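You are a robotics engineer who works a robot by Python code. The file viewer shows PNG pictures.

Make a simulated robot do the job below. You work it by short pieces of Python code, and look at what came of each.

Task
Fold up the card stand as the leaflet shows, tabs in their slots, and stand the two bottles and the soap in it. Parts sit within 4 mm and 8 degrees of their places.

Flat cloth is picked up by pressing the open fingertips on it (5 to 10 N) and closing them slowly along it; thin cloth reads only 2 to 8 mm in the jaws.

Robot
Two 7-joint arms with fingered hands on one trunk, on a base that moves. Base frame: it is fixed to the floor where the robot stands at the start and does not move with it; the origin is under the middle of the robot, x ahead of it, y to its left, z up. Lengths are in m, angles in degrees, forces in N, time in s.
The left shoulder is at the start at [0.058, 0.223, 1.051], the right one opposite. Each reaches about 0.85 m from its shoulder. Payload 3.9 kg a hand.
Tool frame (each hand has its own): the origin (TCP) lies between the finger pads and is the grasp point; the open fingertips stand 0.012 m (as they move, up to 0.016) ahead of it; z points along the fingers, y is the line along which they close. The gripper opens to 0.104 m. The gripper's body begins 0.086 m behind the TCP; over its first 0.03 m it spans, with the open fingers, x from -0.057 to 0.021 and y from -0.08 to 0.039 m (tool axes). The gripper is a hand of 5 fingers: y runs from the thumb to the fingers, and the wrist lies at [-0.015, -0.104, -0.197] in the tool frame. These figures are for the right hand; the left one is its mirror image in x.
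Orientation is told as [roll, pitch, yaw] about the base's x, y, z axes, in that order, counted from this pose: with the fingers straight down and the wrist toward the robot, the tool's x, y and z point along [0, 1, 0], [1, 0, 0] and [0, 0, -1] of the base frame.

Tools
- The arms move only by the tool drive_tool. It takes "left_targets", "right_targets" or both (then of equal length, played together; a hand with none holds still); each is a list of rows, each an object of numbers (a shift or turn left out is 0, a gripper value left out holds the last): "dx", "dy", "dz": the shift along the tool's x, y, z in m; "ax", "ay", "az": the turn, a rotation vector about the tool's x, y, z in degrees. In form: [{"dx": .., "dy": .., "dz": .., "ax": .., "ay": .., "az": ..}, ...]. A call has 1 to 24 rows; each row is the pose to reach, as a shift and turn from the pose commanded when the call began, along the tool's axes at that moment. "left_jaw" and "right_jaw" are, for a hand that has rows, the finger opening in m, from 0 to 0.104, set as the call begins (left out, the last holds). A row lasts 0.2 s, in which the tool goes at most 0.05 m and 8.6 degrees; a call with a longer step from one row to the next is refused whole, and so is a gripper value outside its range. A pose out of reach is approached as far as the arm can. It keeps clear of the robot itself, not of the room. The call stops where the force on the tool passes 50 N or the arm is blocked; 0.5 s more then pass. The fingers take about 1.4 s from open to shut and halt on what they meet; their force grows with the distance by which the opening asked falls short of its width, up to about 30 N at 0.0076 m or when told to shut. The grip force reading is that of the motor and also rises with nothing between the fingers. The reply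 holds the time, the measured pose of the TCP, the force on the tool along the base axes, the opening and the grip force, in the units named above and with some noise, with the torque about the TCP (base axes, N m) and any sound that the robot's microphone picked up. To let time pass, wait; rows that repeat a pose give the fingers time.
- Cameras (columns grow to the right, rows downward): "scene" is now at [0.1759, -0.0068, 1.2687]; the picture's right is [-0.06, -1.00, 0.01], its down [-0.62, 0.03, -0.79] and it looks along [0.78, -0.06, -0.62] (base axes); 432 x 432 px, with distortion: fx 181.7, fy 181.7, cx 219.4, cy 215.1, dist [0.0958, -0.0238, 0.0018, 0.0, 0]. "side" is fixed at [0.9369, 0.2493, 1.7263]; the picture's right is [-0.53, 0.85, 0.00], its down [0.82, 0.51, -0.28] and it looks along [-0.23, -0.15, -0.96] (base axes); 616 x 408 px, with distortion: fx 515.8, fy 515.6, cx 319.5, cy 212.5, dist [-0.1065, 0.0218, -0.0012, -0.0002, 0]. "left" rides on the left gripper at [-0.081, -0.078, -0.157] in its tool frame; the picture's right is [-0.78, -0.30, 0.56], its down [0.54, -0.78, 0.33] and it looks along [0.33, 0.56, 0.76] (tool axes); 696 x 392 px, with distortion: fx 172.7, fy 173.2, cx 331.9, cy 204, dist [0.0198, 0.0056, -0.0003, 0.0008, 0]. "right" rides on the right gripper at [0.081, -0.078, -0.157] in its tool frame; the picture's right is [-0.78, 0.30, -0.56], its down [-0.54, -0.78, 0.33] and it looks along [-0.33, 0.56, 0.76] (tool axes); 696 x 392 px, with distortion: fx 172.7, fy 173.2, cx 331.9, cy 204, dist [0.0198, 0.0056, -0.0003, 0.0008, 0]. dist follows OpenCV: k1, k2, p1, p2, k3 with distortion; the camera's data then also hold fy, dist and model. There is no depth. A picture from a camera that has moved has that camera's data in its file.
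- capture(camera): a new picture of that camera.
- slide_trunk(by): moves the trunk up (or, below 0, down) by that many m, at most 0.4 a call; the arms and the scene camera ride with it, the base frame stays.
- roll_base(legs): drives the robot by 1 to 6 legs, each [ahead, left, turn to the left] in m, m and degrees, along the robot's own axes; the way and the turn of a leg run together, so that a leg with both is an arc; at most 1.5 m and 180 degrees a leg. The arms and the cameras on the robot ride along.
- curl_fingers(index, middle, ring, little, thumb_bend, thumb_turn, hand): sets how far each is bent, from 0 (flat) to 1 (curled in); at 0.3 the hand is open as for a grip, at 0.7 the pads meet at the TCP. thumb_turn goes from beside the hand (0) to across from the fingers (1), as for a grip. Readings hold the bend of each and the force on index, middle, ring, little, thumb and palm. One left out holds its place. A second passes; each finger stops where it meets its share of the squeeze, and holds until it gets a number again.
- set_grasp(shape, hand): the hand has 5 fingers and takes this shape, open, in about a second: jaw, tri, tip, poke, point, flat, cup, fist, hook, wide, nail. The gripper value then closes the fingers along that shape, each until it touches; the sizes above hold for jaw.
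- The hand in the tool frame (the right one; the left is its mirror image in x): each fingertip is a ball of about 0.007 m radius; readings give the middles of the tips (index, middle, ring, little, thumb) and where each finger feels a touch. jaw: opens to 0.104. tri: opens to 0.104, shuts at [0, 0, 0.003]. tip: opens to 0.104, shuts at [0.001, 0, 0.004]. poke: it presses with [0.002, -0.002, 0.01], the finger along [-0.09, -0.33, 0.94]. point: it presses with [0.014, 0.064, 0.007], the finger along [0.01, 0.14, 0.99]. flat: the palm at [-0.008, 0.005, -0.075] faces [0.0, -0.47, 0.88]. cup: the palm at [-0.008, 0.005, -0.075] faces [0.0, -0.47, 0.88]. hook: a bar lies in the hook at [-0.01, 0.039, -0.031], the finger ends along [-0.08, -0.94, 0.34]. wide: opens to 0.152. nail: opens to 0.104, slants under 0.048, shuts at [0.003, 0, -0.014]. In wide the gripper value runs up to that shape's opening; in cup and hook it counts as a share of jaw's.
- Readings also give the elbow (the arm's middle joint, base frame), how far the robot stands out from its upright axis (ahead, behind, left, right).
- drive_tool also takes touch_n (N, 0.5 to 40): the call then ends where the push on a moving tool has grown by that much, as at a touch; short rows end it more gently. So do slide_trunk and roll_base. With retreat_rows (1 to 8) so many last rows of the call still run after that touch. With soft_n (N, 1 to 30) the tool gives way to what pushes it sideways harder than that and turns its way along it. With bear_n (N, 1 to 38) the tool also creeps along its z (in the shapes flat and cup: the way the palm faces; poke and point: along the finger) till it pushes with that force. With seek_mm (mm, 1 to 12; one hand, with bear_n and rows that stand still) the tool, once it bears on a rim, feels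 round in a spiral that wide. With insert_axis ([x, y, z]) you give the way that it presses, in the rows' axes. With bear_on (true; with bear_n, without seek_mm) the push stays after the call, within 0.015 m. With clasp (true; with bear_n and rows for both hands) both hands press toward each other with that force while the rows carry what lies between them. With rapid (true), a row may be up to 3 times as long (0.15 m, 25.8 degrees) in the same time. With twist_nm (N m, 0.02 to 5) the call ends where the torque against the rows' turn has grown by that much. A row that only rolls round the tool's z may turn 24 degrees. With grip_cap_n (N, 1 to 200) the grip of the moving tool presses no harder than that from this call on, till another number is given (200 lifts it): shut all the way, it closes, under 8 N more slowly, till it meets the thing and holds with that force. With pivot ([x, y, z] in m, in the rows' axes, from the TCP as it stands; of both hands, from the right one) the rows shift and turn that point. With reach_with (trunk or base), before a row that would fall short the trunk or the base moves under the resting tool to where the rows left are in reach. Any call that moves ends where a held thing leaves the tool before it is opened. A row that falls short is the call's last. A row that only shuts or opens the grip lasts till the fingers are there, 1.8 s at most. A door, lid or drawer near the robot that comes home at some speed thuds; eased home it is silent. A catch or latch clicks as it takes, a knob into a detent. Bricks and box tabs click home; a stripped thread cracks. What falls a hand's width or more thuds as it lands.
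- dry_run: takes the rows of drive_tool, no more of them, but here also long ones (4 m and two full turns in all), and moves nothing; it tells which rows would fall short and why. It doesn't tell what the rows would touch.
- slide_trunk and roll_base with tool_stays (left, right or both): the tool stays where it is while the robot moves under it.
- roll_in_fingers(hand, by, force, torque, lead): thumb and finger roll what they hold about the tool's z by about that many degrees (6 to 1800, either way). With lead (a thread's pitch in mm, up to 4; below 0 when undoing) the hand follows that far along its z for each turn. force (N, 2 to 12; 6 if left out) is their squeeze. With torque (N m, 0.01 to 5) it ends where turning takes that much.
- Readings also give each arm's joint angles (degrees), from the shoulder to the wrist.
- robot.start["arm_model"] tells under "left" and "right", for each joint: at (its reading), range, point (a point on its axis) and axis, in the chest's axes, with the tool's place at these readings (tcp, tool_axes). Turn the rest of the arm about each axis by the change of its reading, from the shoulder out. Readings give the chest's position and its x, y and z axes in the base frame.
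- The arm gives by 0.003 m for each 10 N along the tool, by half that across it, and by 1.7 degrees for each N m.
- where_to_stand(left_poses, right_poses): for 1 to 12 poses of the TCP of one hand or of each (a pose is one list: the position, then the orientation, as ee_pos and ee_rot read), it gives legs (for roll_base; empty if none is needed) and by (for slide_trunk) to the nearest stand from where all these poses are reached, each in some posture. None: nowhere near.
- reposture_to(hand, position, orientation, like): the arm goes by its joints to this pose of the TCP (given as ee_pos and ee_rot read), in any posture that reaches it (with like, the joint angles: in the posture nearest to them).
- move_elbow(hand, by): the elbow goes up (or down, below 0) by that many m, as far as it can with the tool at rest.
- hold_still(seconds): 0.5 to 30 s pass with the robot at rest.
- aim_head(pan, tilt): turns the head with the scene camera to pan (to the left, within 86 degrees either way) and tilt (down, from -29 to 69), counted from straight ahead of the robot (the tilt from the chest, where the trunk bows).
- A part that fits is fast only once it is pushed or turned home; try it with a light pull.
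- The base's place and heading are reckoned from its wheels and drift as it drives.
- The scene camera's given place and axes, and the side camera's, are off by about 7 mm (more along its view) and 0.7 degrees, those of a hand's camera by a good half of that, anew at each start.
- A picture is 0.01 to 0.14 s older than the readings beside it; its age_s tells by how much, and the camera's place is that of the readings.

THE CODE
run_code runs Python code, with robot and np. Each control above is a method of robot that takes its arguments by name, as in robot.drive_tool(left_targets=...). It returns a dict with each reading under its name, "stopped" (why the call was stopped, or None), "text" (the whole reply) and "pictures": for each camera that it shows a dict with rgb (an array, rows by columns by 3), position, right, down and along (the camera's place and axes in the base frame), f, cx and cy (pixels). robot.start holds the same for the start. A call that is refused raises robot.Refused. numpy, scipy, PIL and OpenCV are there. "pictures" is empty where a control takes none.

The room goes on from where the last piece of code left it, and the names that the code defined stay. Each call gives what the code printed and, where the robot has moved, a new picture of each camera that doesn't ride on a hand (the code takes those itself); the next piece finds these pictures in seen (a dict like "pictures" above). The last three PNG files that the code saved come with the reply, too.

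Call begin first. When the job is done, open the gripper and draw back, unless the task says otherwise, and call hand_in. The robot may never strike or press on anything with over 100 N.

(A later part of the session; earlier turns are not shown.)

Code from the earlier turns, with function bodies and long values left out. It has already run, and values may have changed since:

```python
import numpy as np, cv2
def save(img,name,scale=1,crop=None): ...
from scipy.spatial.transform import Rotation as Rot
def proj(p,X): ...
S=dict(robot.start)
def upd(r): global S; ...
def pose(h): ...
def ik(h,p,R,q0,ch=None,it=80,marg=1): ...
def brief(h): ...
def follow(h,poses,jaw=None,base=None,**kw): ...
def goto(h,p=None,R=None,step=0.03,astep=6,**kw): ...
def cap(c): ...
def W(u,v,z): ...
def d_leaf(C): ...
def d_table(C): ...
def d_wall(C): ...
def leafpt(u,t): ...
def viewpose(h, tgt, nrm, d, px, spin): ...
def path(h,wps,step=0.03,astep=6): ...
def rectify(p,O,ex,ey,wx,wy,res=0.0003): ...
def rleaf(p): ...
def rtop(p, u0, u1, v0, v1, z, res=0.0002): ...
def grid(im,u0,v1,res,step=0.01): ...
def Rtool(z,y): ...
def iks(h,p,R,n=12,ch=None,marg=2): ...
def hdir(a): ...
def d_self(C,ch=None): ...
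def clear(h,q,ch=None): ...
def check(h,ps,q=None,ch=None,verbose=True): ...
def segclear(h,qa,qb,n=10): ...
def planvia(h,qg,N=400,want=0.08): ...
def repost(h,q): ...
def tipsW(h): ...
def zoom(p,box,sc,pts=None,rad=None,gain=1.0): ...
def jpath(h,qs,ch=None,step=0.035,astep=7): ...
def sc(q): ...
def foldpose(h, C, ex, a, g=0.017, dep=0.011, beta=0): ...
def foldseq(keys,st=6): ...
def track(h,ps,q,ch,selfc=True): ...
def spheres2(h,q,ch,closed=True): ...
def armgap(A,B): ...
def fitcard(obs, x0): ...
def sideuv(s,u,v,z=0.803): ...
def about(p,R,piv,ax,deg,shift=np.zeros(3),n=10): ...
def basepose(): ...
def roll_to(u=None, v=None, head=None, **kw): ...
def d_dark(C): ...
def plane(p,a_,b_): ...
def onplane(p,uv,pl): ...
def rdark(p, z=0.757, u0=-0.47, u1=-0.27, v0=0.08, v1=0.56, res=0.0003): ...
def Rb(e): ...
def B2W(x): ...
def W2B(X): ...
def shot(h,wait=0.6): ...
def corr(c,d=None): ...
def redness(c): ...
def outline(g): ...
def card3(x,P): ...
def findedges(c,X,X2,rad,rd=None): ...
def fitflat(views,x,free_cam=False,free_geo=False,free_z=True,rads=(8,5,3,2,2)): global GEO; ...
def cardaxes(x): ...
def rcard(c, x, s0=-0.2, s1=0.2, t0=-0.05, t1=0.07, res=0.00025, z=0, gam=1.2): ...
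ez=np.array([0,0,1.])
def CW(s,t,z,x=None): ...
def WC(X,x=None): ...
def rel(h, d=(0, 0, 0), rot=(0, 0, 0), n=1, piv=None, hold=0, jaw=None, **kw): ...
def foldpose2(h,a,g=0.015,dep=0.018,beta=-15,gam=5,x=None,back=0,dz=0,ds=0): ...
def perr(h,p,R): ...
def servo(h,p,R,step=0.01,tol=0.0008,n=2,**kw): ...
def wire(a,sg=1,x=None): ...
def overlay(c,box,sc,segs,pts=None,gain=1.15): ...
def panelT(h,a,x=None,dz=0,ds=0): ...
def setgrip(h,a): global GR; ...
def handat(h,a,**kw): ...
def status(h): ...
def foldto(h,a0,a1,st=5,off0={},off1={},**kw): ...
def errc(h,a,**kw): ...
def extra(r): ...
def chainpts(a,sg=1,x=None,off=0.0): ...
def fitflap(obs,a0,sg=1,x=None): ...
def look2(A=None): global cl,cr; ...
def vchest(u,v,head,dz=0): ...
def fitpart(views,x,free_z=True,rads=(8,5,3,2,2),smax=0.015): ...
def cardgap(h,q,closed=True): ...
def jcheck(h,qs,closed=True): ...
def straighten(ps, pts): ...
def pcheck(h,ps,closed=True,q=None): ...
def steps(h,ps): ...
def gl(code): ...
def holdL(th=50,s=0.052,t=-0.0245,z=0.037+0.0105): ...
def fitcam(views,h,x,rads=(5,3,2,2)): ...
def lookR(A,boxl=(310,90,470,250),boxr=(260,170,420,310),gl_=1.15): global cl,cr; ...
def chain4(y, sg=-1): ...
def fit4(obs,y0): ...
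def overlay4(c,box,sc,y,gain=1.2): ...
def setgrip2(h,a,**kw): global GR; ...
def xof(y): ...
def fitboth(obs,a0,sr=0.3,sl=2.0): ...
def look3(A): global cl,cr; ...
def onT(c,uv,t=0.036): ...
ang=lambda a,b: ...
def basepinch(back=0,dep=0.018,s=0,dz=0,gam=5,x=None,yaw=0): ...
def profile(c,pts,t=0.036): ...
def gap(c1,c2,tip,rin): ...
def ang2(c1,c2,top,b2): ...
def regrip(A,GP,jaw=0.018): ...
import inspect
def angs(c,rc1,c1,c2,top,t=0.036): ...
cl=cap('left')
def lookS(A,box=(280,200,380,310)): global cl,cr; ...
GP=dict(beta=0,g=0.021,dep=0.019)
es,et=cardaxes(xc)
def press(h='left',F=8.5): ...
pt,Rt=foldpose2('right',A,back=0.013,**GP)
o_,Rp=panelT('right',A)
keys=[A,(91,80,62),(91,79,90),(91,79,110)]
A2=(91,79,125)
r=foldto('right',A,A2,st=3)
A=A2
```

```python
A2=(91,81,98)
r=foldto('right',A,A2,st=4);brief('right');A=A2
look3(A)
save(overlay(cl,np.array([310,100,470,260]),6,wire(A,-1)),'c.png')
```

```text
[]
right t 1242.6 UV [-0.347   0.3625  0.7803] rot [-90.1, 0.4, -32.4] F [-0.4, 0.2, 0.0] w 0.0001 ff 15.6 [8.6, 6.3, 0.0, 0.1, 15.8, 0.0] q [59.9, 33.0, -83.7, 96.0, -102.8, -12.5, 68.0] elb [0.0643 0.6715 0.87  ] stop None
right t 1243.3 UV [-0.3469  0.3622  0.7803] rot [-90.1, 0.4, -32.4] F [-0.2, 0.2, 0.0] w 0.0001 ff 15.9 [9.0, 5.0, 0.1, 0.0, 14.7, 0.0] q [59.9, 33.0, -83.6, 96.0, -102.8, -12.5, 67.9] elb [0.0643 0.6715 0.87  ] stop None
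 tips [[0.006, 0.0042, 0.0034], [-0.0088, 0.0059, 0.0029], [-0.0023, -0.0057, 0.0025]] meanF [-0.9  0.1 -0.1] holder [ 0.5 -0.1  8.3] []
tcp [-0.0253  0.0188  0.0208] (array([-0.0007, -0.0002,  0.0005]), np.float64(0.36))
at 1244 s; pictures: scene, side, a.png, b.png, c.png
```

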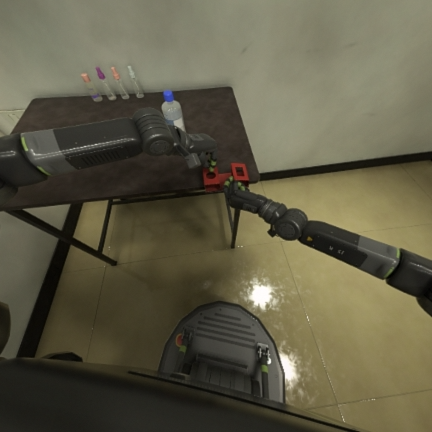

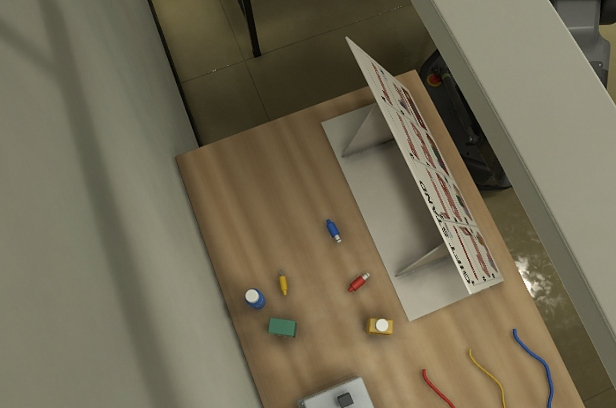

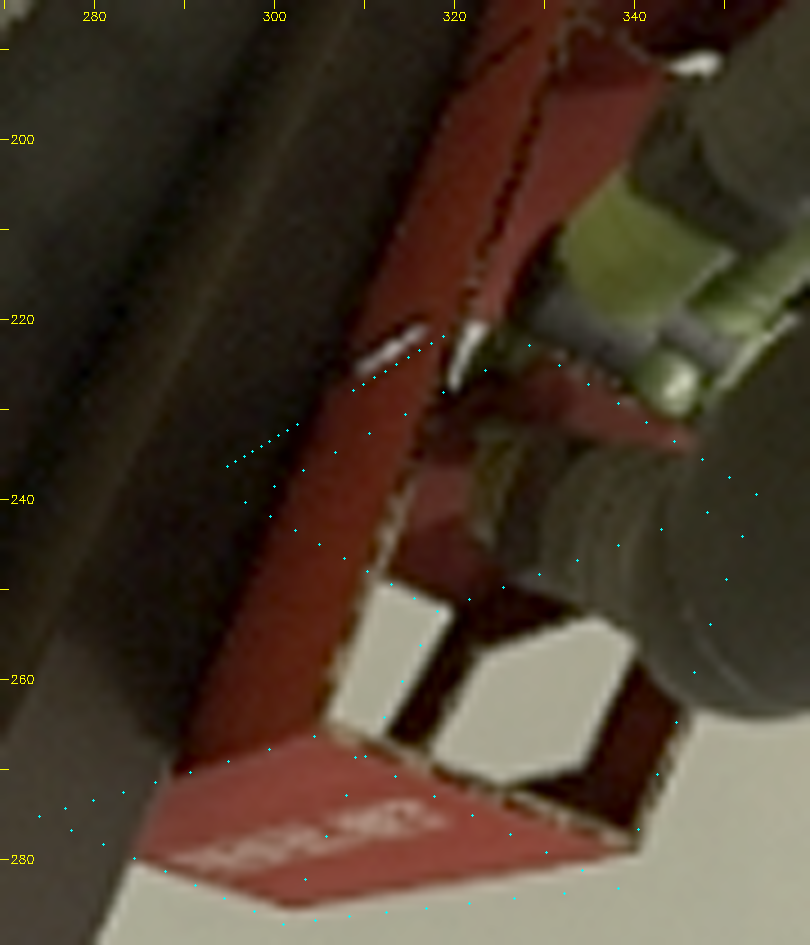

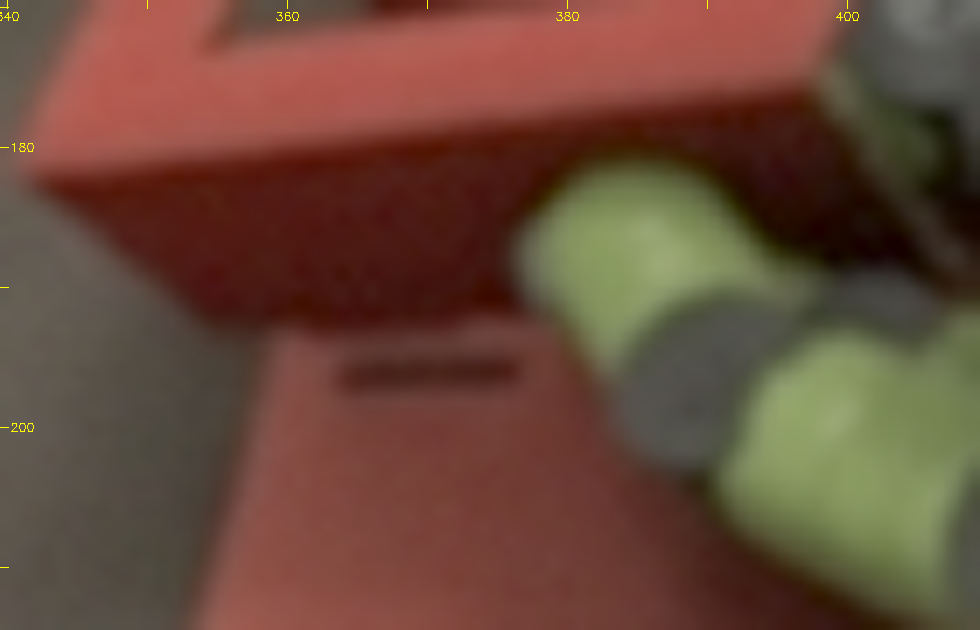

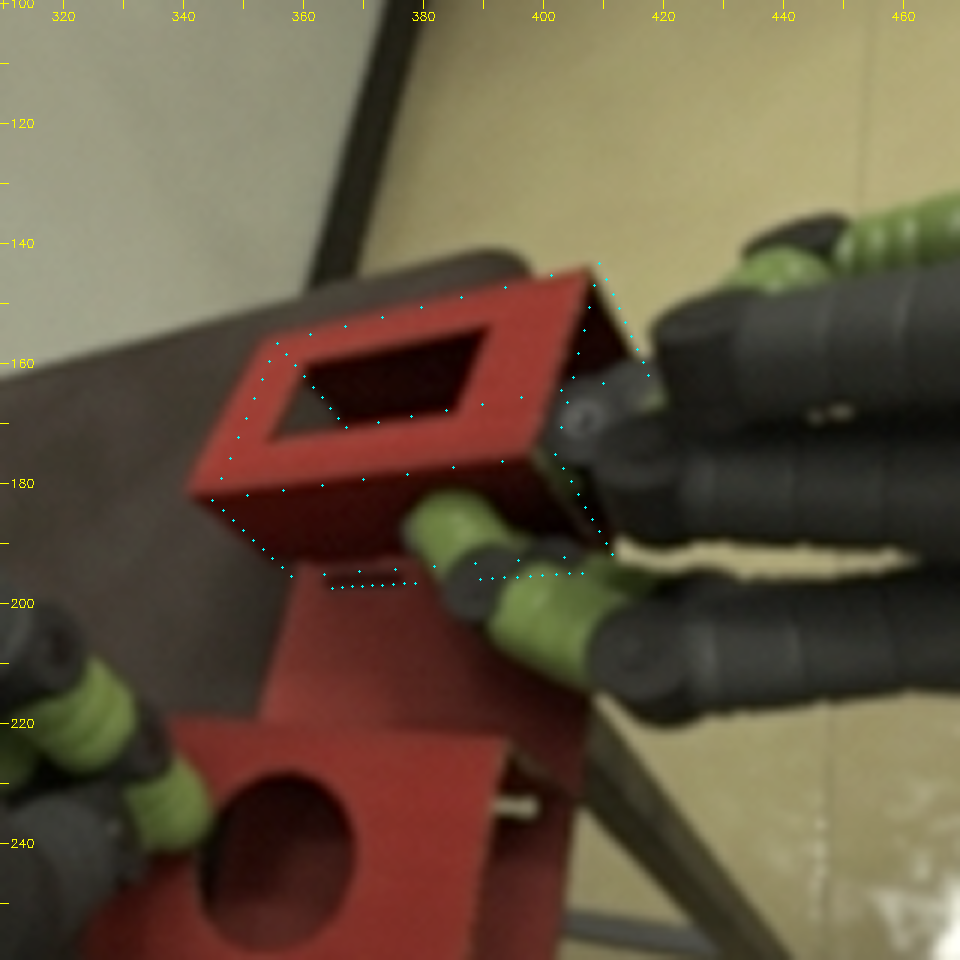

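```python
r=rel('right',(0,0,0),n=1,hold=3,jaw=0.012);extra(r)
r=rel('right',0.04*et,n=4);extra(r)
A=(91,86,92);lookS(A,(260,170,370,300));save(zoom(corr(cl),(340,170,420,215),12,gain=1.6),'c.png')
```

```text
['heard: click, click']
[]
right t 1249.7 UV [-0.3071  0.3603  0.7812] rot [-90.1, 0.4, -32.4] F [-0.3, 0.5, 0.6] w 0.0108 ff 0.1 [0.1, 0.0, 0.0, 0.0, 0.1, 0.0] q [52.9, 37.1, -78.8, 104.1, -93.0, -10.4, 53.1] elb [0.1036 0.6815 0.8554] stop None
 tips [[0.008, 0.0135, 0.0044], [-0.0092, 0.0123, 0.0042], [0.0002, -0.0142, 0.0033]] meanF [ 0.2 -0.1 -0.2] holder [ 0.1 -0.2  8. ] []
(array([-0.0006,  0.0396,  0.0056]), np.float64(1.1))
at 1251 s; pictures: scene, side, a.png, b.png, c.png
```

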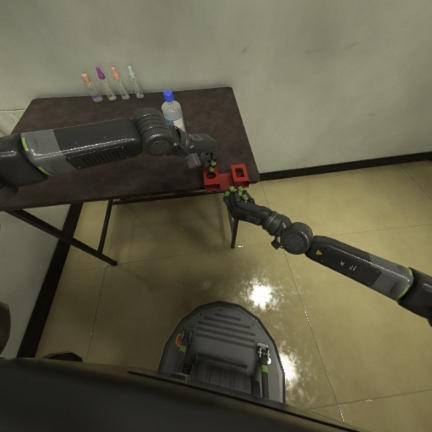

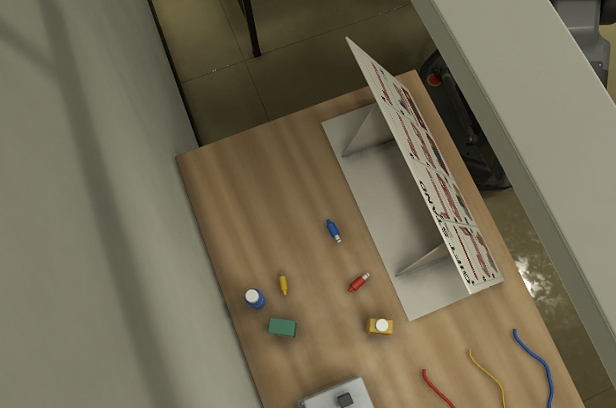

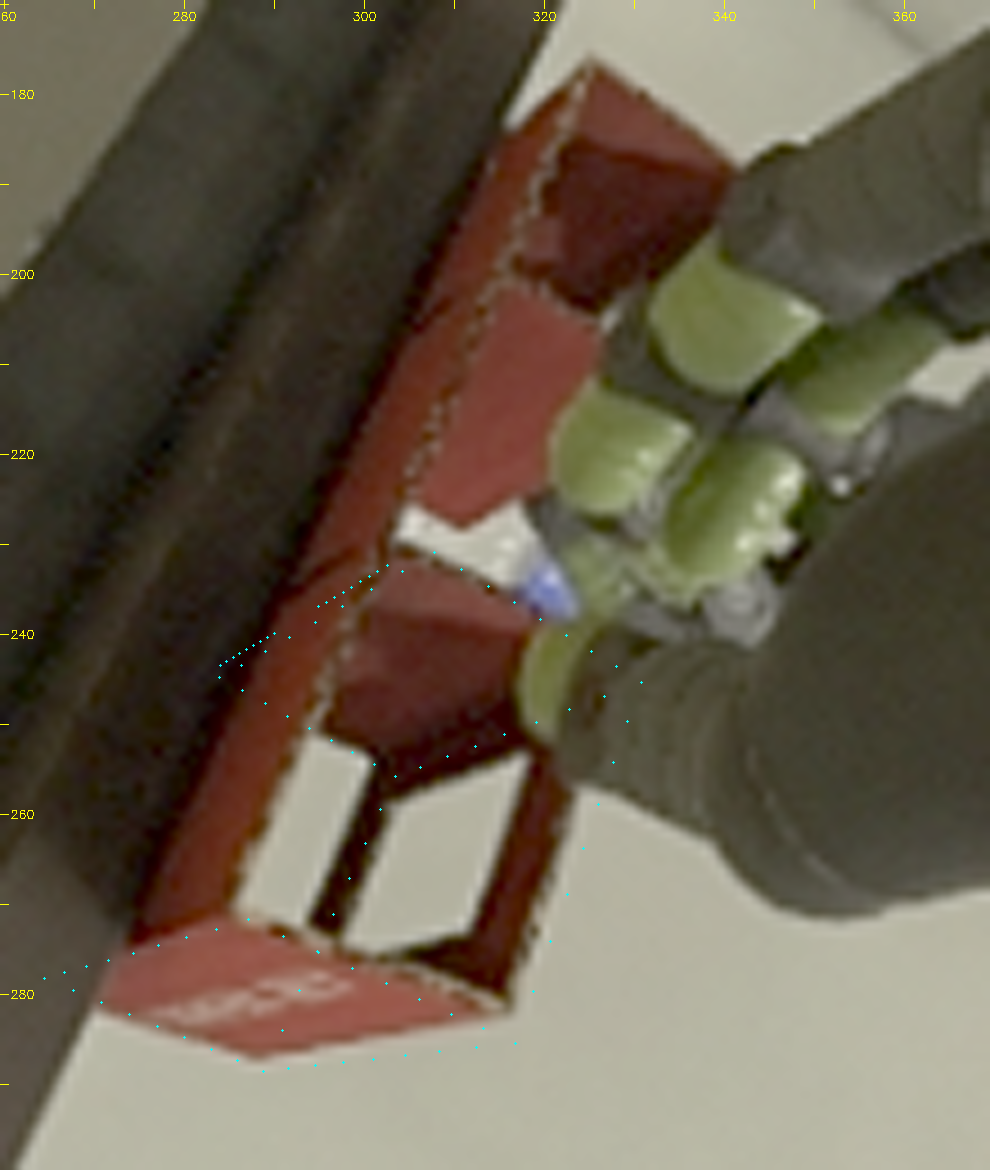

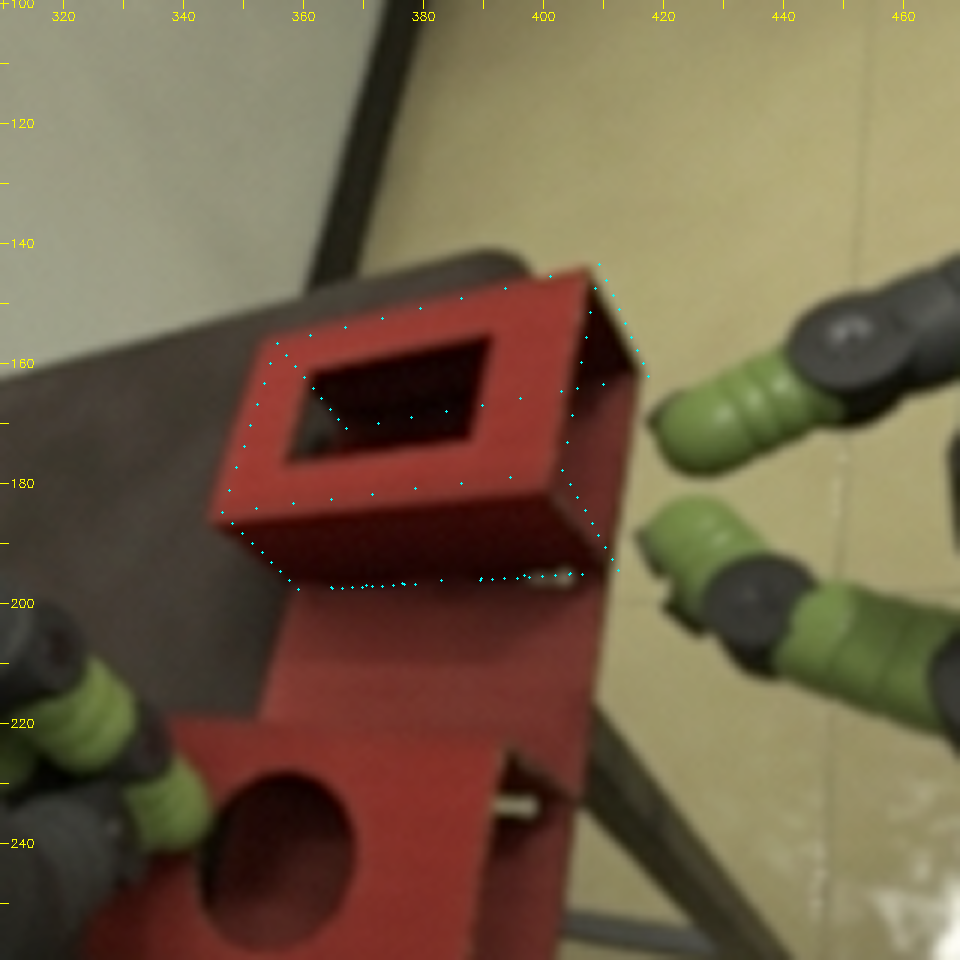

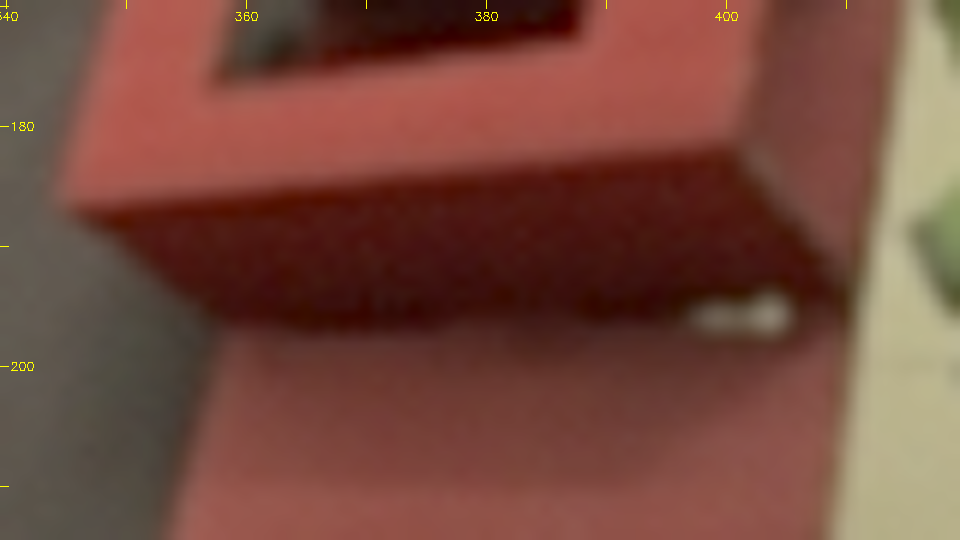

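```python
ims=[];
for k in range(6):
    r=upd(robot.hold_still(seconds=20));ex_=[l for l in r['text'].split('\n') if 'heard' in l]
    c_=cap('right');c2_=cap('left');print(k,ex_)
    a=cv2.resize(c_['rgb'][215:295,270:340],None,fx=4,fy=4,interpolation=cv2.INTER_CUBIC);b=cv2.resize(c2_['rgb'][135:215,340:420],None,fx=4,fy=4,interpolation=cv2.INTER_CUBIC)
    ims.append(np.clip(np.hstack([a,b]).astype(float)*1.5,0,255).astype(np.uint8))
save(np.vstack([np.hstack(ims[i:i+2]) for i in(0,2,4)]),'a.png')
```

```text
0 ['heard: click, click, click, click, click, click, click, click']
1 []
2 []
3 []
4 []
5 []
at 1375 s; pictures: scene, side, a.png
```

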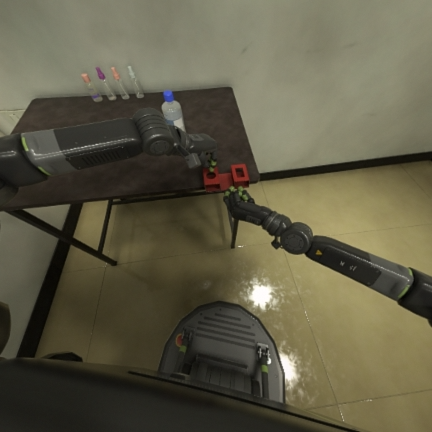

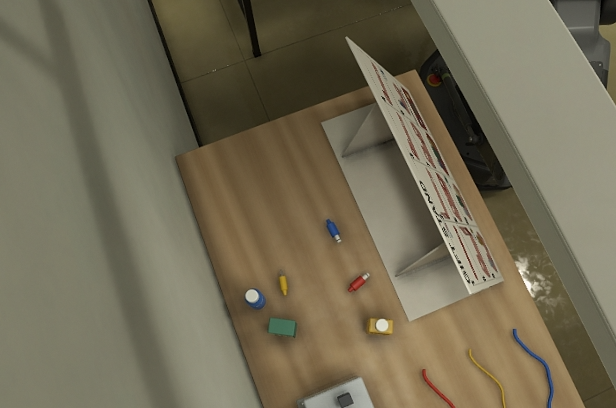

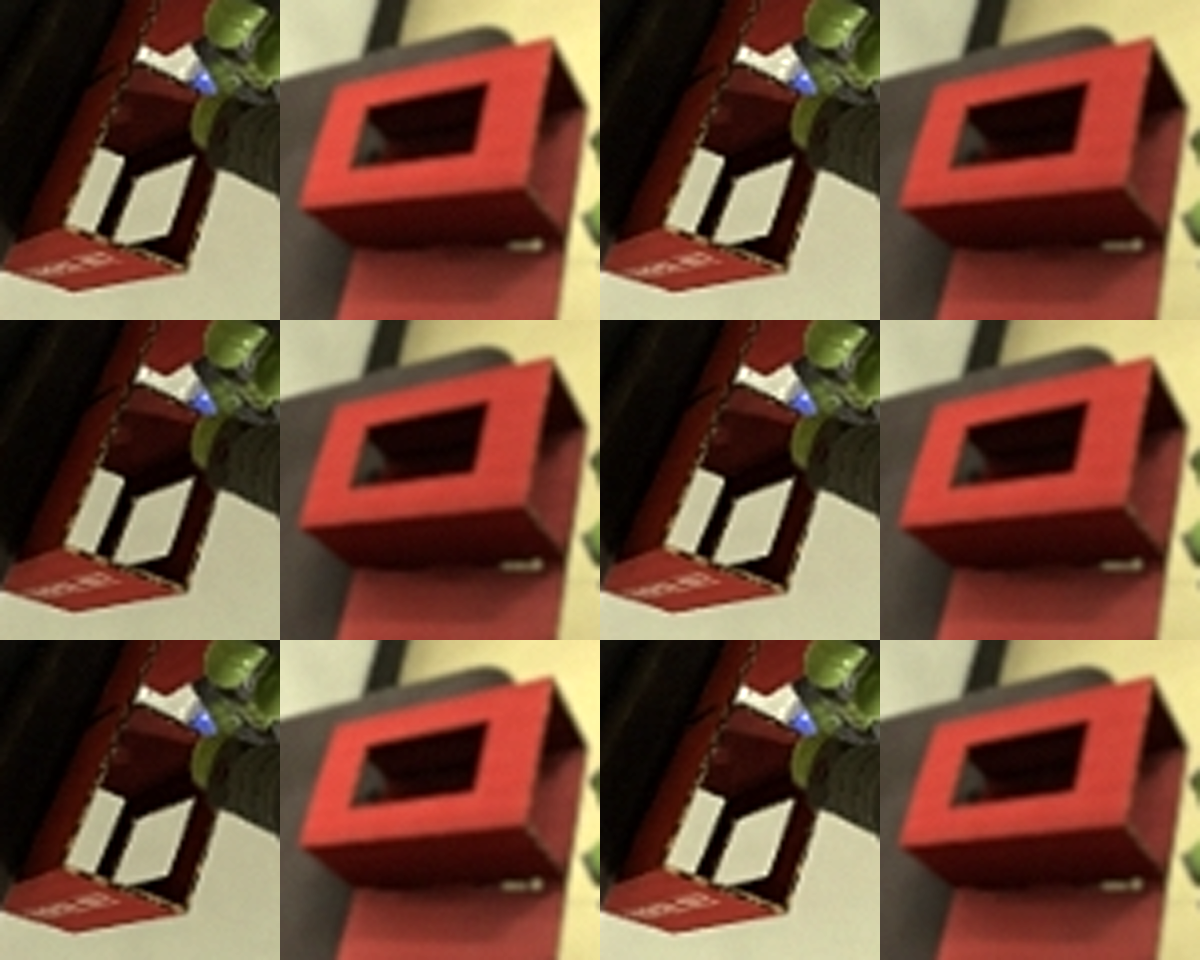

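```python
cr=shot('right');cl=cap('left');cl['hand']='left'
save(zoom(corr(cr),(275,185,345,290),10,gain=2.2),'a.png');save(zoom(corr(cl),(335,135,425,245),9,gain=1.4),'b.png')
print(WC(corr(cr)['position']).round(4),WC(corr(cl)['position']).round(4))
```

```text
[-0.1158  0.2071 -0.0585] [0.0845 0.0961 0.1897]
at 1378 s; pictures: scene, side, a.png, b.png
```

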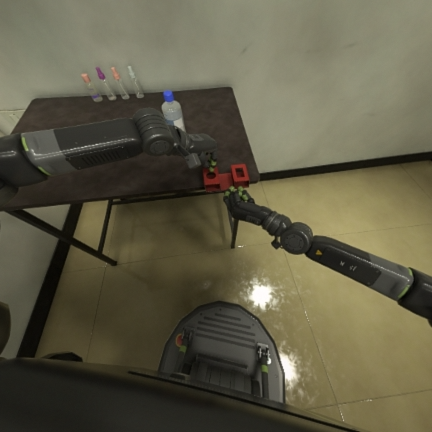

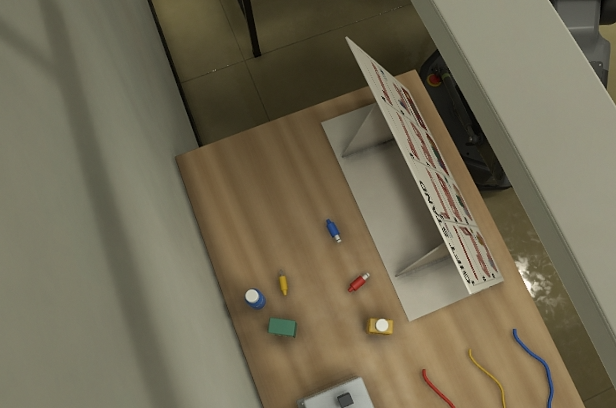

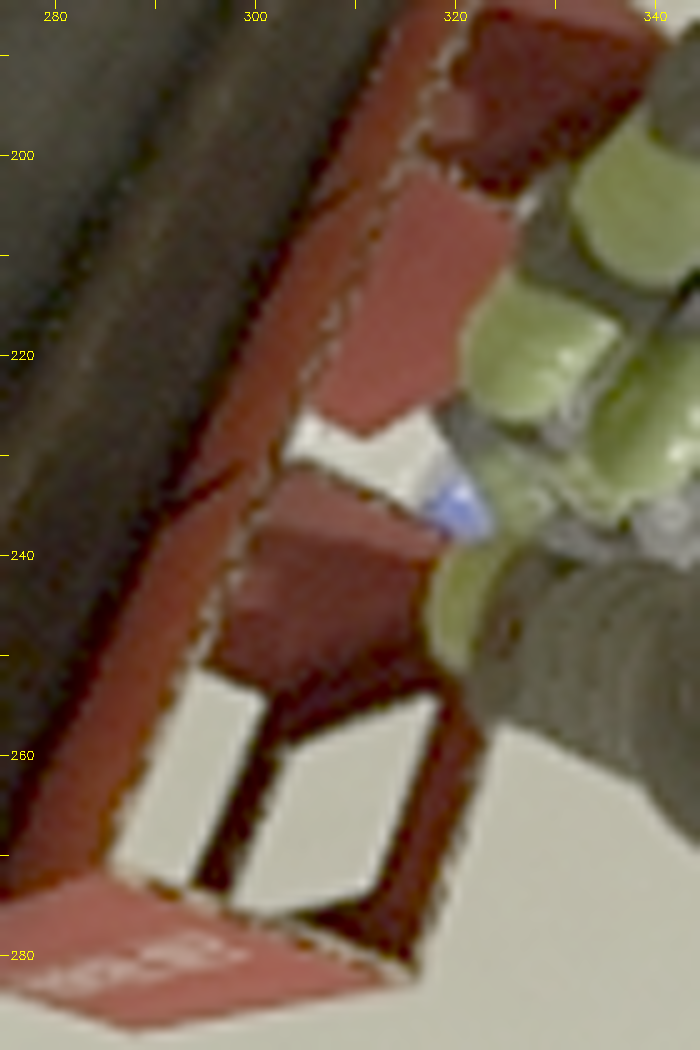

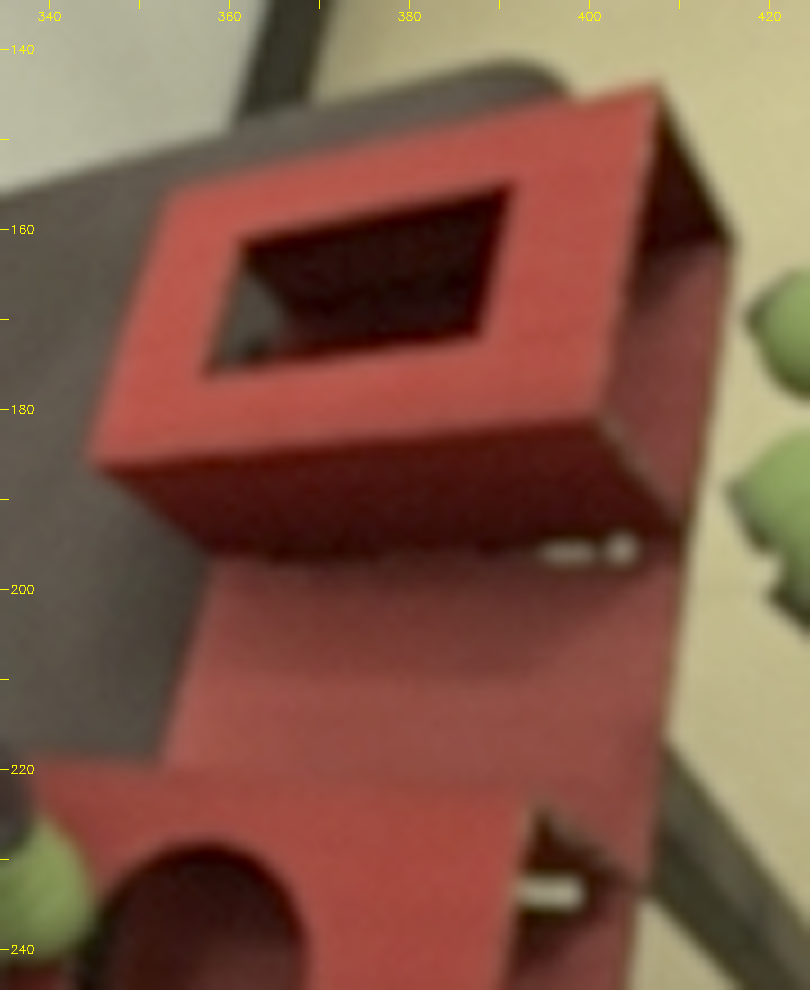

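```python
obs=[(cr,-1,(0,1),(284.7,271.3),0),(cr,-1,(1,1),(316.3,282.5),1),(cr,-1,(1,-1),(288,287.7),1),(cr,1,(3,1),(316.5,199.7),0),(cr,-1,(3,1),(303.3,230.7),0),
(cl,-1,(1,1),(408,143.7),1),(cl,-1,(1,-1),(353,155.5),1),(cl,-1,(2,1),(401.3,180.5),1),(cl,-1,(2,-1),(344.3,185.7),1),(cl,-1,(3,-1),(358,196),1),(cl,-1,(0,1),(416,161.5),0),(cl,1,(2,1),(393.7,222.7),1)]
y=fitboth(obs,(90,89,90))
angs(cr,(316,198.5),(284.7,271.3),(315.5,281.7),(323,257.5))
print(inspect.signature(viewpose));print(viewpose('right',CW(0,0.036,0.01),et,0.09,(330,60),0))
```

```text
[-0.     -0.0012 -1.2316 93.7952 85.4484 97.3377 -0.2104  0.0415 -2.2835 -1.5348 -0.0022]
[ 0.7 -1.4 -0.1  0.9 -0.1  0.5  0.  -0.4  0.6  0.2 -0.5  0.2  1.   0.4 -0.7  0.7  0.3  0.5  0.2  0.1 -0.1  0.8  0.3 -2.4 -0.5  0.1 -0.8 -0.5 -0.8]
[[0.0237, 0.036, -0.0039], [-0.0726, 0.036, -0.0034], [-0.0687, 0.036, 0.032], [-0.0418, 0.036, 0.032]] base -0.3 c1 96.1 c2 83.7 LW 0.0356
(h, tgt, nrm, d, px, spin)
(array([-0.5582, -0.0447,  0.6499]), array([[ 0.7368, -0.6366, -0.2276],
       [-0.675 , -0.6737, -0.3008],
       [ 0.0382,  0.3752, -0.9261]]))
at 1378 s; pictures: none, as the robot has not moved
```

```python
print('cam check',WC(viewpose('right',CW(0,0.036,0.01),et,0.09,(330,60),0)[0]))
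q0=np.array(S['right_joint angles']);res_=[]
B_=spheres2('left',S['left_joint angles'],None)
for px in[(330,70),(250,90),(200,150),(260,130),(150,200),(420,70),(220,260)]:
  for spin in range(-180,180,15):
    p,R=viewpose('right',CW(-0.035,0.036,0.012),et,0.10,px,spin)
    q,e=ik('right',p,R,q0,None,marg=3)
    if e>0.001:continue
    cl_=clear('right',q);cg=cardgap('right',q);ag=armgap(spheres2('right',q,None),B_)
    ang=np.degrees(Rot.from_matrix(R@pose('right')[1].T).magnitude())
    if min(cl_)>0.01 and cg>0.015 and ag>0.03:res_.append((round(ang),px,spin,np.round(cl_,3).tolist(),round(cg,3),round(ag,3),q.round().tolist(),WC(p).round(3).tolist()))
res_.sort(key=lambda a:a[0])
for a in res_[:10]:print(a)
```

```text
cam check [-0.0906  0.0027 -0.1096]
(42, (150, 200), 120, [0.685, 0.642, 1.058, 0.103, 0.181], np.float64(0.082), np.float64(0.047), [47.0, 24.0, -65.0, 101.0, -89.0, -37.0, 55.0], [-0.063, 0.005, 0.153])
(43, (200, 150), 105, [0.685, 0.642, 1.062, 0.105, 0.164], np.float64(0.083), np.float64(0.041), [45.0, 19.0, -62.0, 102.0, -68.0, -42.0, 21.0], [-0.079, -0.002, 0.141])
(50, (260, 130), 90, [0.685, 0.642, 1.066, 0.094, 0.171], np.float64(0.073), np.float64(0.044), [53.0, 18.0, -69.0, 101.0, -49.0, -58.0, 8.0], [-0.104, -0.014, 0.113])
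(53, (200, 150), 90, [0.685, 0.642, 1.08, 0.088, 0.163], np.float64(0.083), np.float64(0.072), [42.0, 20.0, -58.0, 102.0, -71.0, -43.0, 37.0], [-0.111, -0.002, 0.125])
(54, (150, 200), 105, [0.685, 0.642, 1.08, 0.092, 0.183], np.float64(0.082), np.float64(0.076), [46.0, 25.0, -65.0, 99.0, -91.0, -45.0, 71.0], [-0.099, 0.005, 0.141])
(56, (250, 90), 105, [0.685, 0.642, 1.042, 0.105, 0.157], np.float64(0.077), np.float64(0.046), [50.0, 15.0, -69.0, 100.0, -61.0, -64.0, 0.0], [-0.102, 0.007, 0.14])
(57, (260, 130), 75, [0.685, 0.642, 1.079, 0.071, 0.168], np.float64(0.073), np.float64(0.065), [48.0, 20.0, -63.0, 101.0, -48.0, -55.0, 20.0], [-0.128, -0.014, 0.092])
(59, (220, 260), 30, [0.685, 0.642, 1.081, 0.053, 0.199], np.float64(0.07), np.float64(0.049), [56.0, 27.0, -75.0, 90.0, -94.0, -39.0, 105.0], [-0.071, -0.028, 0.109])
(60, (250, 90), 90, [0.685, 0.642, 1.063, 0.102, 0.156], np.float64(0.084), np.float64(0.066), [46.0, 16.0, -63.0, 102.0, -58.0, -62.0, 11.0], [-0.133, 0.007, 0.119])
(64, (200, 150), 75, [0.685, 0.642, 1.078, 0.065, 0.167], np.float64(0.075), np.float64(0.097), [41.0, 22.0, -58.0, 100.0, -71.0, -47.0, 54.0], [-0.138, -0.002, 0.102])
at 1378 s; pictures: none, as the robot has not moved
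```

```python
pv,Rv=viewpose('right',CW(-0.035,0.036,0.012),et,0.10,(200,150),90)
p0,Ra=pose('right')
ps=path('right',[(p0+0.025*et,Ra),(pv+0.085*et,Rv),(pv,Rv)])
Q=pcheck('right',ps);print(Q.min(0).round(),Q.max(0).round())
```

```text
right 13 err 0.0002 marg 26.0 clear [0.685 0.642 1.026 0.059 0.17 ] card 0.038 arm 0.072 q [ 44.  22. -61. 102. -70. -46.  38.]
[ 35.  22. -78. 102. -88. -51.  33.] [ 50.  40. -61. 118. -70. -11.  46.]
at 1378 s; pictures: none, as the robot has not moved
```

```python
r=follow('right',ps);extra(r);cr=shot('right');status('right');print(WC(corr(cr)['position']).round(4))
uv=proj(corr(cr),np.array([CW(s_,0.036,z_) for s_ in(-0.08,0.08) for z_ in(-0.01,0.045)]));print(uv.round())
bx=np.r_[uv.min(0)-5,uv.max(0)+5].astype(int);bx[:2]=np.maximum(bx[:2],0);print(bx)
save(zoom(corr(cr),tuple(bx),int(1100/max(bx[2]-bx[0],bx[3]-bx[1])),gain=1.8),'a.png')
```

```text
[]
right t 1384.1 UV [-0.3665  0.4472  0.8846] rot [-90.2, -36.4, -70.0] F [0.0, -0.3, -0.2] w 0.0108 ff 0.1 [0.1, 0.0, 0.0, 0.0, 0.1, 0.0] q [43.2, 21.2, -59.9, 102.0, -70.2, -44.5, 37.5] elb [0.0824 0.6041 0.7965] stop None
 tips [[0.008, 0.0135, 0.0044], [-0.0092, 0.0123, 0.0042], [0.0002, -0.0142, 0.0033]] meanF [ 0.1 -0.1 -0.1] holder [-0.3  0.2  8.1] []
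[-0.0382  0.137   0.0136]
[[  127.   245.]
 [  268.   229.]
 [ -386. -1376.]
 [  279.  -186.]]
[  0   0 283 250]
at 1384 s; pictures: scene, side, a.png
```

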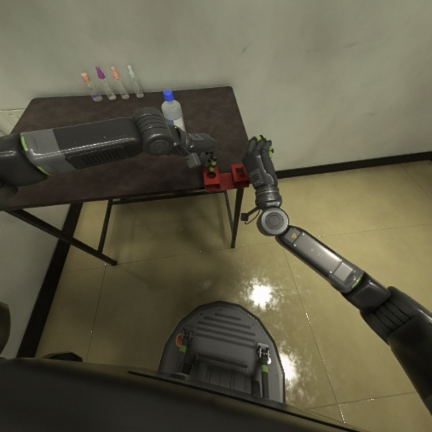

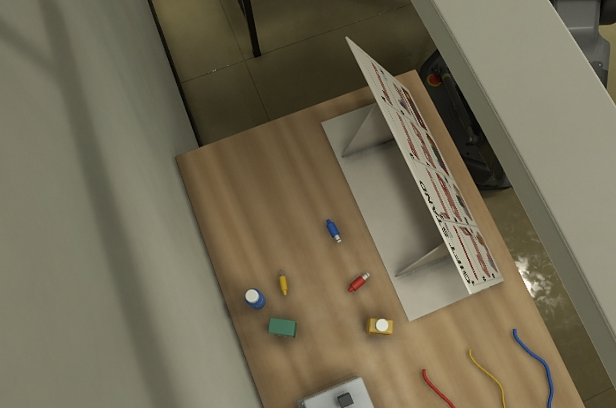

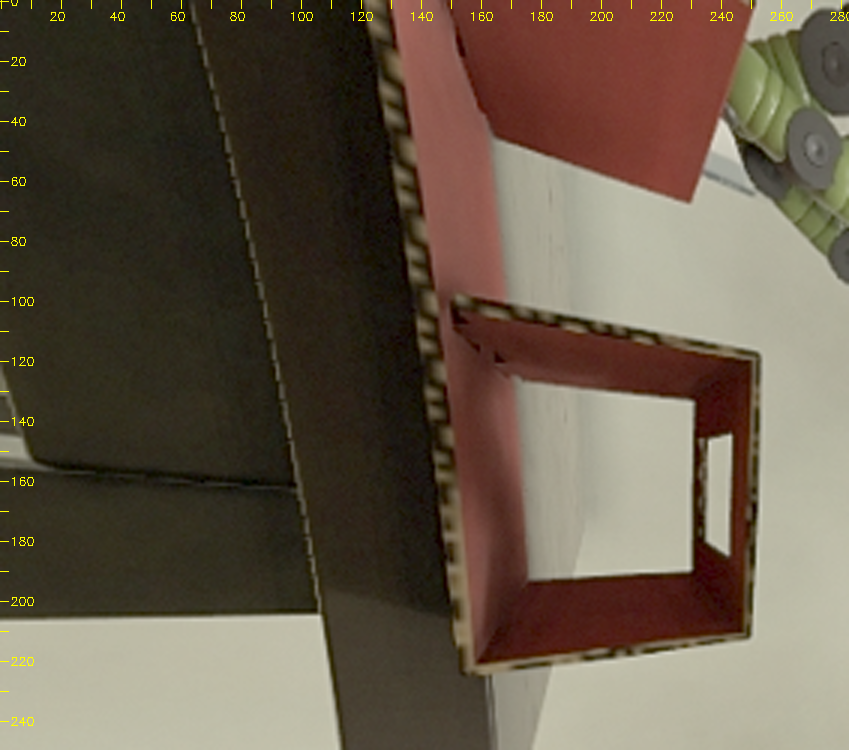

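```python
P=profile(cr,dict(rc1=(125.5,0),c1=(155.5,222.3),c2=(248.3,210),c3=(251.3,119),tip=(150,99.5)))
def profimg(c,s0=-0.085,s1=0.035,z0=-0.012,z1=0.048,t=0.036,res=0.0001,gain=1.8):
    ss=np.arange(s1,s0,-res);zz=np.arange(z1,z0,-res);Sg,Zg=np.meshgrid(ss,zz)
    X=CW(0,t,0)+Sg[...,None]*es+Zg[...,None]*ez
    uv=proj(corr(c),X.reshape(-1,3)).reshape(Sg.shape+(2,)).astype(np.float32)
    im=cv2.remap(c['rgb'],uv[...,0],uv[...,1],cv2.INTER_CUBIC);im=np.clip(im.astype(float)*gain,0,255).astype(np.uint8).copy()
    for s_ in np.arange(np.ceil(s0*100),s1*100):
        x_=int((s1-s_/100)/res);cv2.line(im,(x_,0),(x_,8),(255,255,0),1);cv2.putText(im,str(int(s_*10)),(x_-10,22),0,0.4,(255,255,0),1)
    for z_ in np.arange(np.ceil(z0*100),z1*100):
        y_=int((z1-z_/100)/res);cv2.line(im,(0,y_),(8,y_),(255,255,0),1);cv2.putText(im,str(int(z_*10)),(10,y_+4),0,0.4,(255,255,0),1)
    return im
save(profimg(cr),'a.png')
```

```text
rc1 [ 0.0043  0.036  -0.002 ]
c1 [-0.0711  0.036  -0.0018]
c2 [-0.0674  0.036   0.034 ]
c3 [-0.0205  0.036   0.0345]
tip [-0.0229  0.036   0.0002]
base -0.1 len 0.0754 angles [95.7 83.5 94.8] lens [np.float64(0.036), np.float64(0.047), np.float64(0.0344)]
at 1384 s; pictures: a.png
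```

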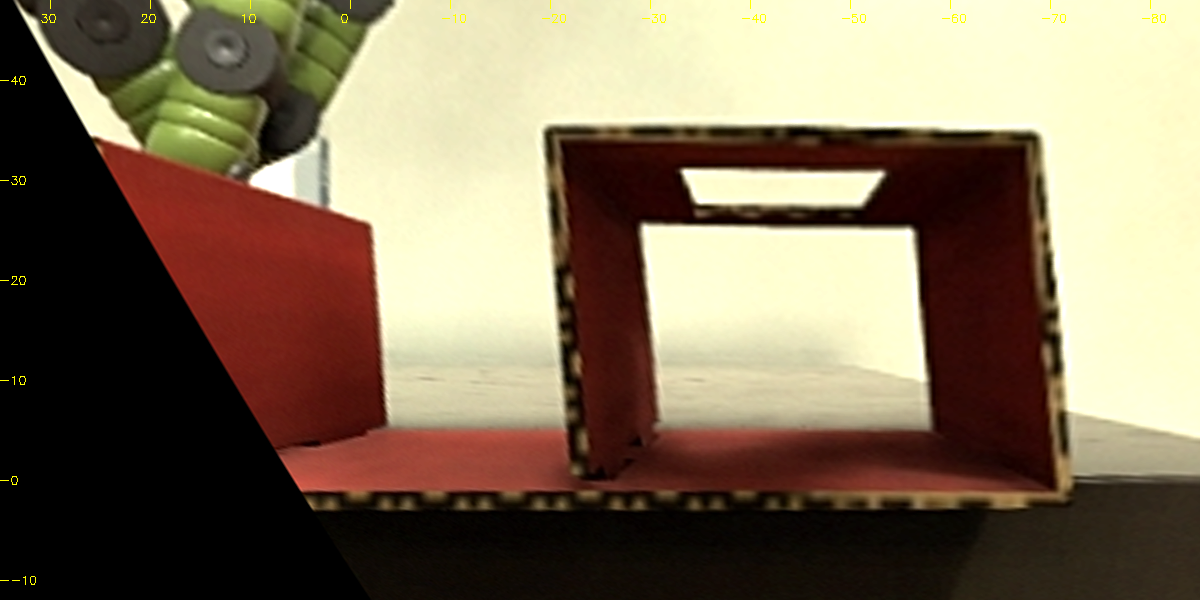

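```python
def vsearch(tgt,nrm,d,pxs,spins=range(-180,180,15),h='right',n=6):
    q0=np.array(S[h+'_joint angles']);res_=[];o='left' if h=='right' else 'right'
    B_=spheres2(o,S[o+'_joint angles'],None)
    for px in pxs:
      for spin in spins:
        p,R=viewpose(h,tgt,nrm,d,px,spin)
        ang=np.degrees(Rot.from_matrix(R@pose(h)[1].T).magnitude())
        if ang>100:continue
        q,e=ik(h,p,R,q0,None,marg=3)
        if e>0.001:continue
        cl_=clear(h,q);cg=cardgap(h,q);ag=armgap(spheres2(h,q,None),B_)
        if min(cl_)>0.01 and cg>0.015 and ag>0.03:res_.append((round(ang),px,spin,np.round(cl_,3).tolist(),round(cg,3),round(ag,3),q.round().tolist(),WC(p).round(3).tolist()))
    res_.sort(key=lambda a:a[0])
    for a in res_[:n]:print(a)
vsearch(CW(0,0.036,0.014),et,0.125,[(200,200),(220,200),(180,200),(240,190)],range(30,150,10))
```

```text
(13, (200, 200), 90, [0.684, 0.641, 1.043, 0.086, 0.167], np.float64(0.089), np.float64(0.035), [44.0, 21.0, -63.0, 104.0, -73.0, -37.0, 44.0], [-0.046, 0.01, 0.128])
(13, (180, 200), 100, [0.684, 0.641, 1.044, 0.095, 0.167], np.float64(0.096), np.float64(0.045), [43.0, 21.0, -64.0, 104.0, -80.0, -39.0, 49.0], [-0.047, 0.018, 0.137])
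(16, (180, 200), 110, [0.684, 0.641, 1.018, 0.11, 0.169], np.float64(0.092), np.float64(0.034), [46.0, 21.0, -66.0, 105.0, -75.0, -37.0, 36.0], [-0.025, 0.018, 0.144])
(17, (200, 200), 80, [0.684, 0.641, 1.044, 0.069, 0.164], np.float64(0.09), np.float64(0.049), [41.0, 21.0, -61.0, 103.0, -78.0, -39.0, 57.0], [-0.065, 0.01, 0.118])
(17, (220, 200), 70, [0.684, 0.641, 1.045, 0.061, 0.165], np.float64(0.082), np.float64(0.039), [42.0, 21.0, -61.0, 103.0, -69.0, -37.0, 50.0], [-0.059, 0.002, 0.108])
(17, (180, 200), 90, [0.684, 0.641, 1.044, 0.078, 0.165], np.float64(0.098), np.float64(0.059), [40.0, 22.0, -61.0, 103.0, -84.0, -41.0, 62.0], [-0.067, 0.018, 0.127])
at 1384 s; pictures: none, as the robot has not moved
```

```python
pv,Rv=viewpose('right',CW(0,0.036,0.014),et,0.125,(200,200),80)
r=goto('right',pv,Rv);c_on=shot('right')
r=rel('left',(0,0,0.005),n=3);cr=shot('right',1.5);status('right');print([WC(p_).round(4) for p_ in tipsW('left')[[0,1,4]]])
save(np.vstack([profimg(c_on,-0.085,0.085,res=0.000125),profimg(cr,-0.085,0.085,res=0.000125)]),'a.png')
```

```text
right t 1391.6 UV [-0.3547  0.4021  0.8776] rot [-84.6, -47.1, -61.4] F [-0.3, -0.2, 0.0] w 0.0108 ff 0.1 [0.0, 0.0, 0.0, 0.0, 0.1, 0.0] q [40.7, 21.2, -60.5, 103.6, -77.1, -38.8, 56.0] elb [0.0921 0.6006 0.7893] stop None
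 tips [[0.008, 0.0135, 0.0044], [-0.0092, 0.0123, 0.0042], [0.0002, -0.0142, 0.0033]] meanF [ 0.   0.  -0.3] holder [ 0.2 -0.1  0.5] []
[array([ 0.0424, -0.0198,  0.0424]), array([ 0.0535, -0.0353,  0.044 ]), array([ 0.0454, -0.0287,  0.0457])]
at 1392 s; pictures: scene, side, a.png
```

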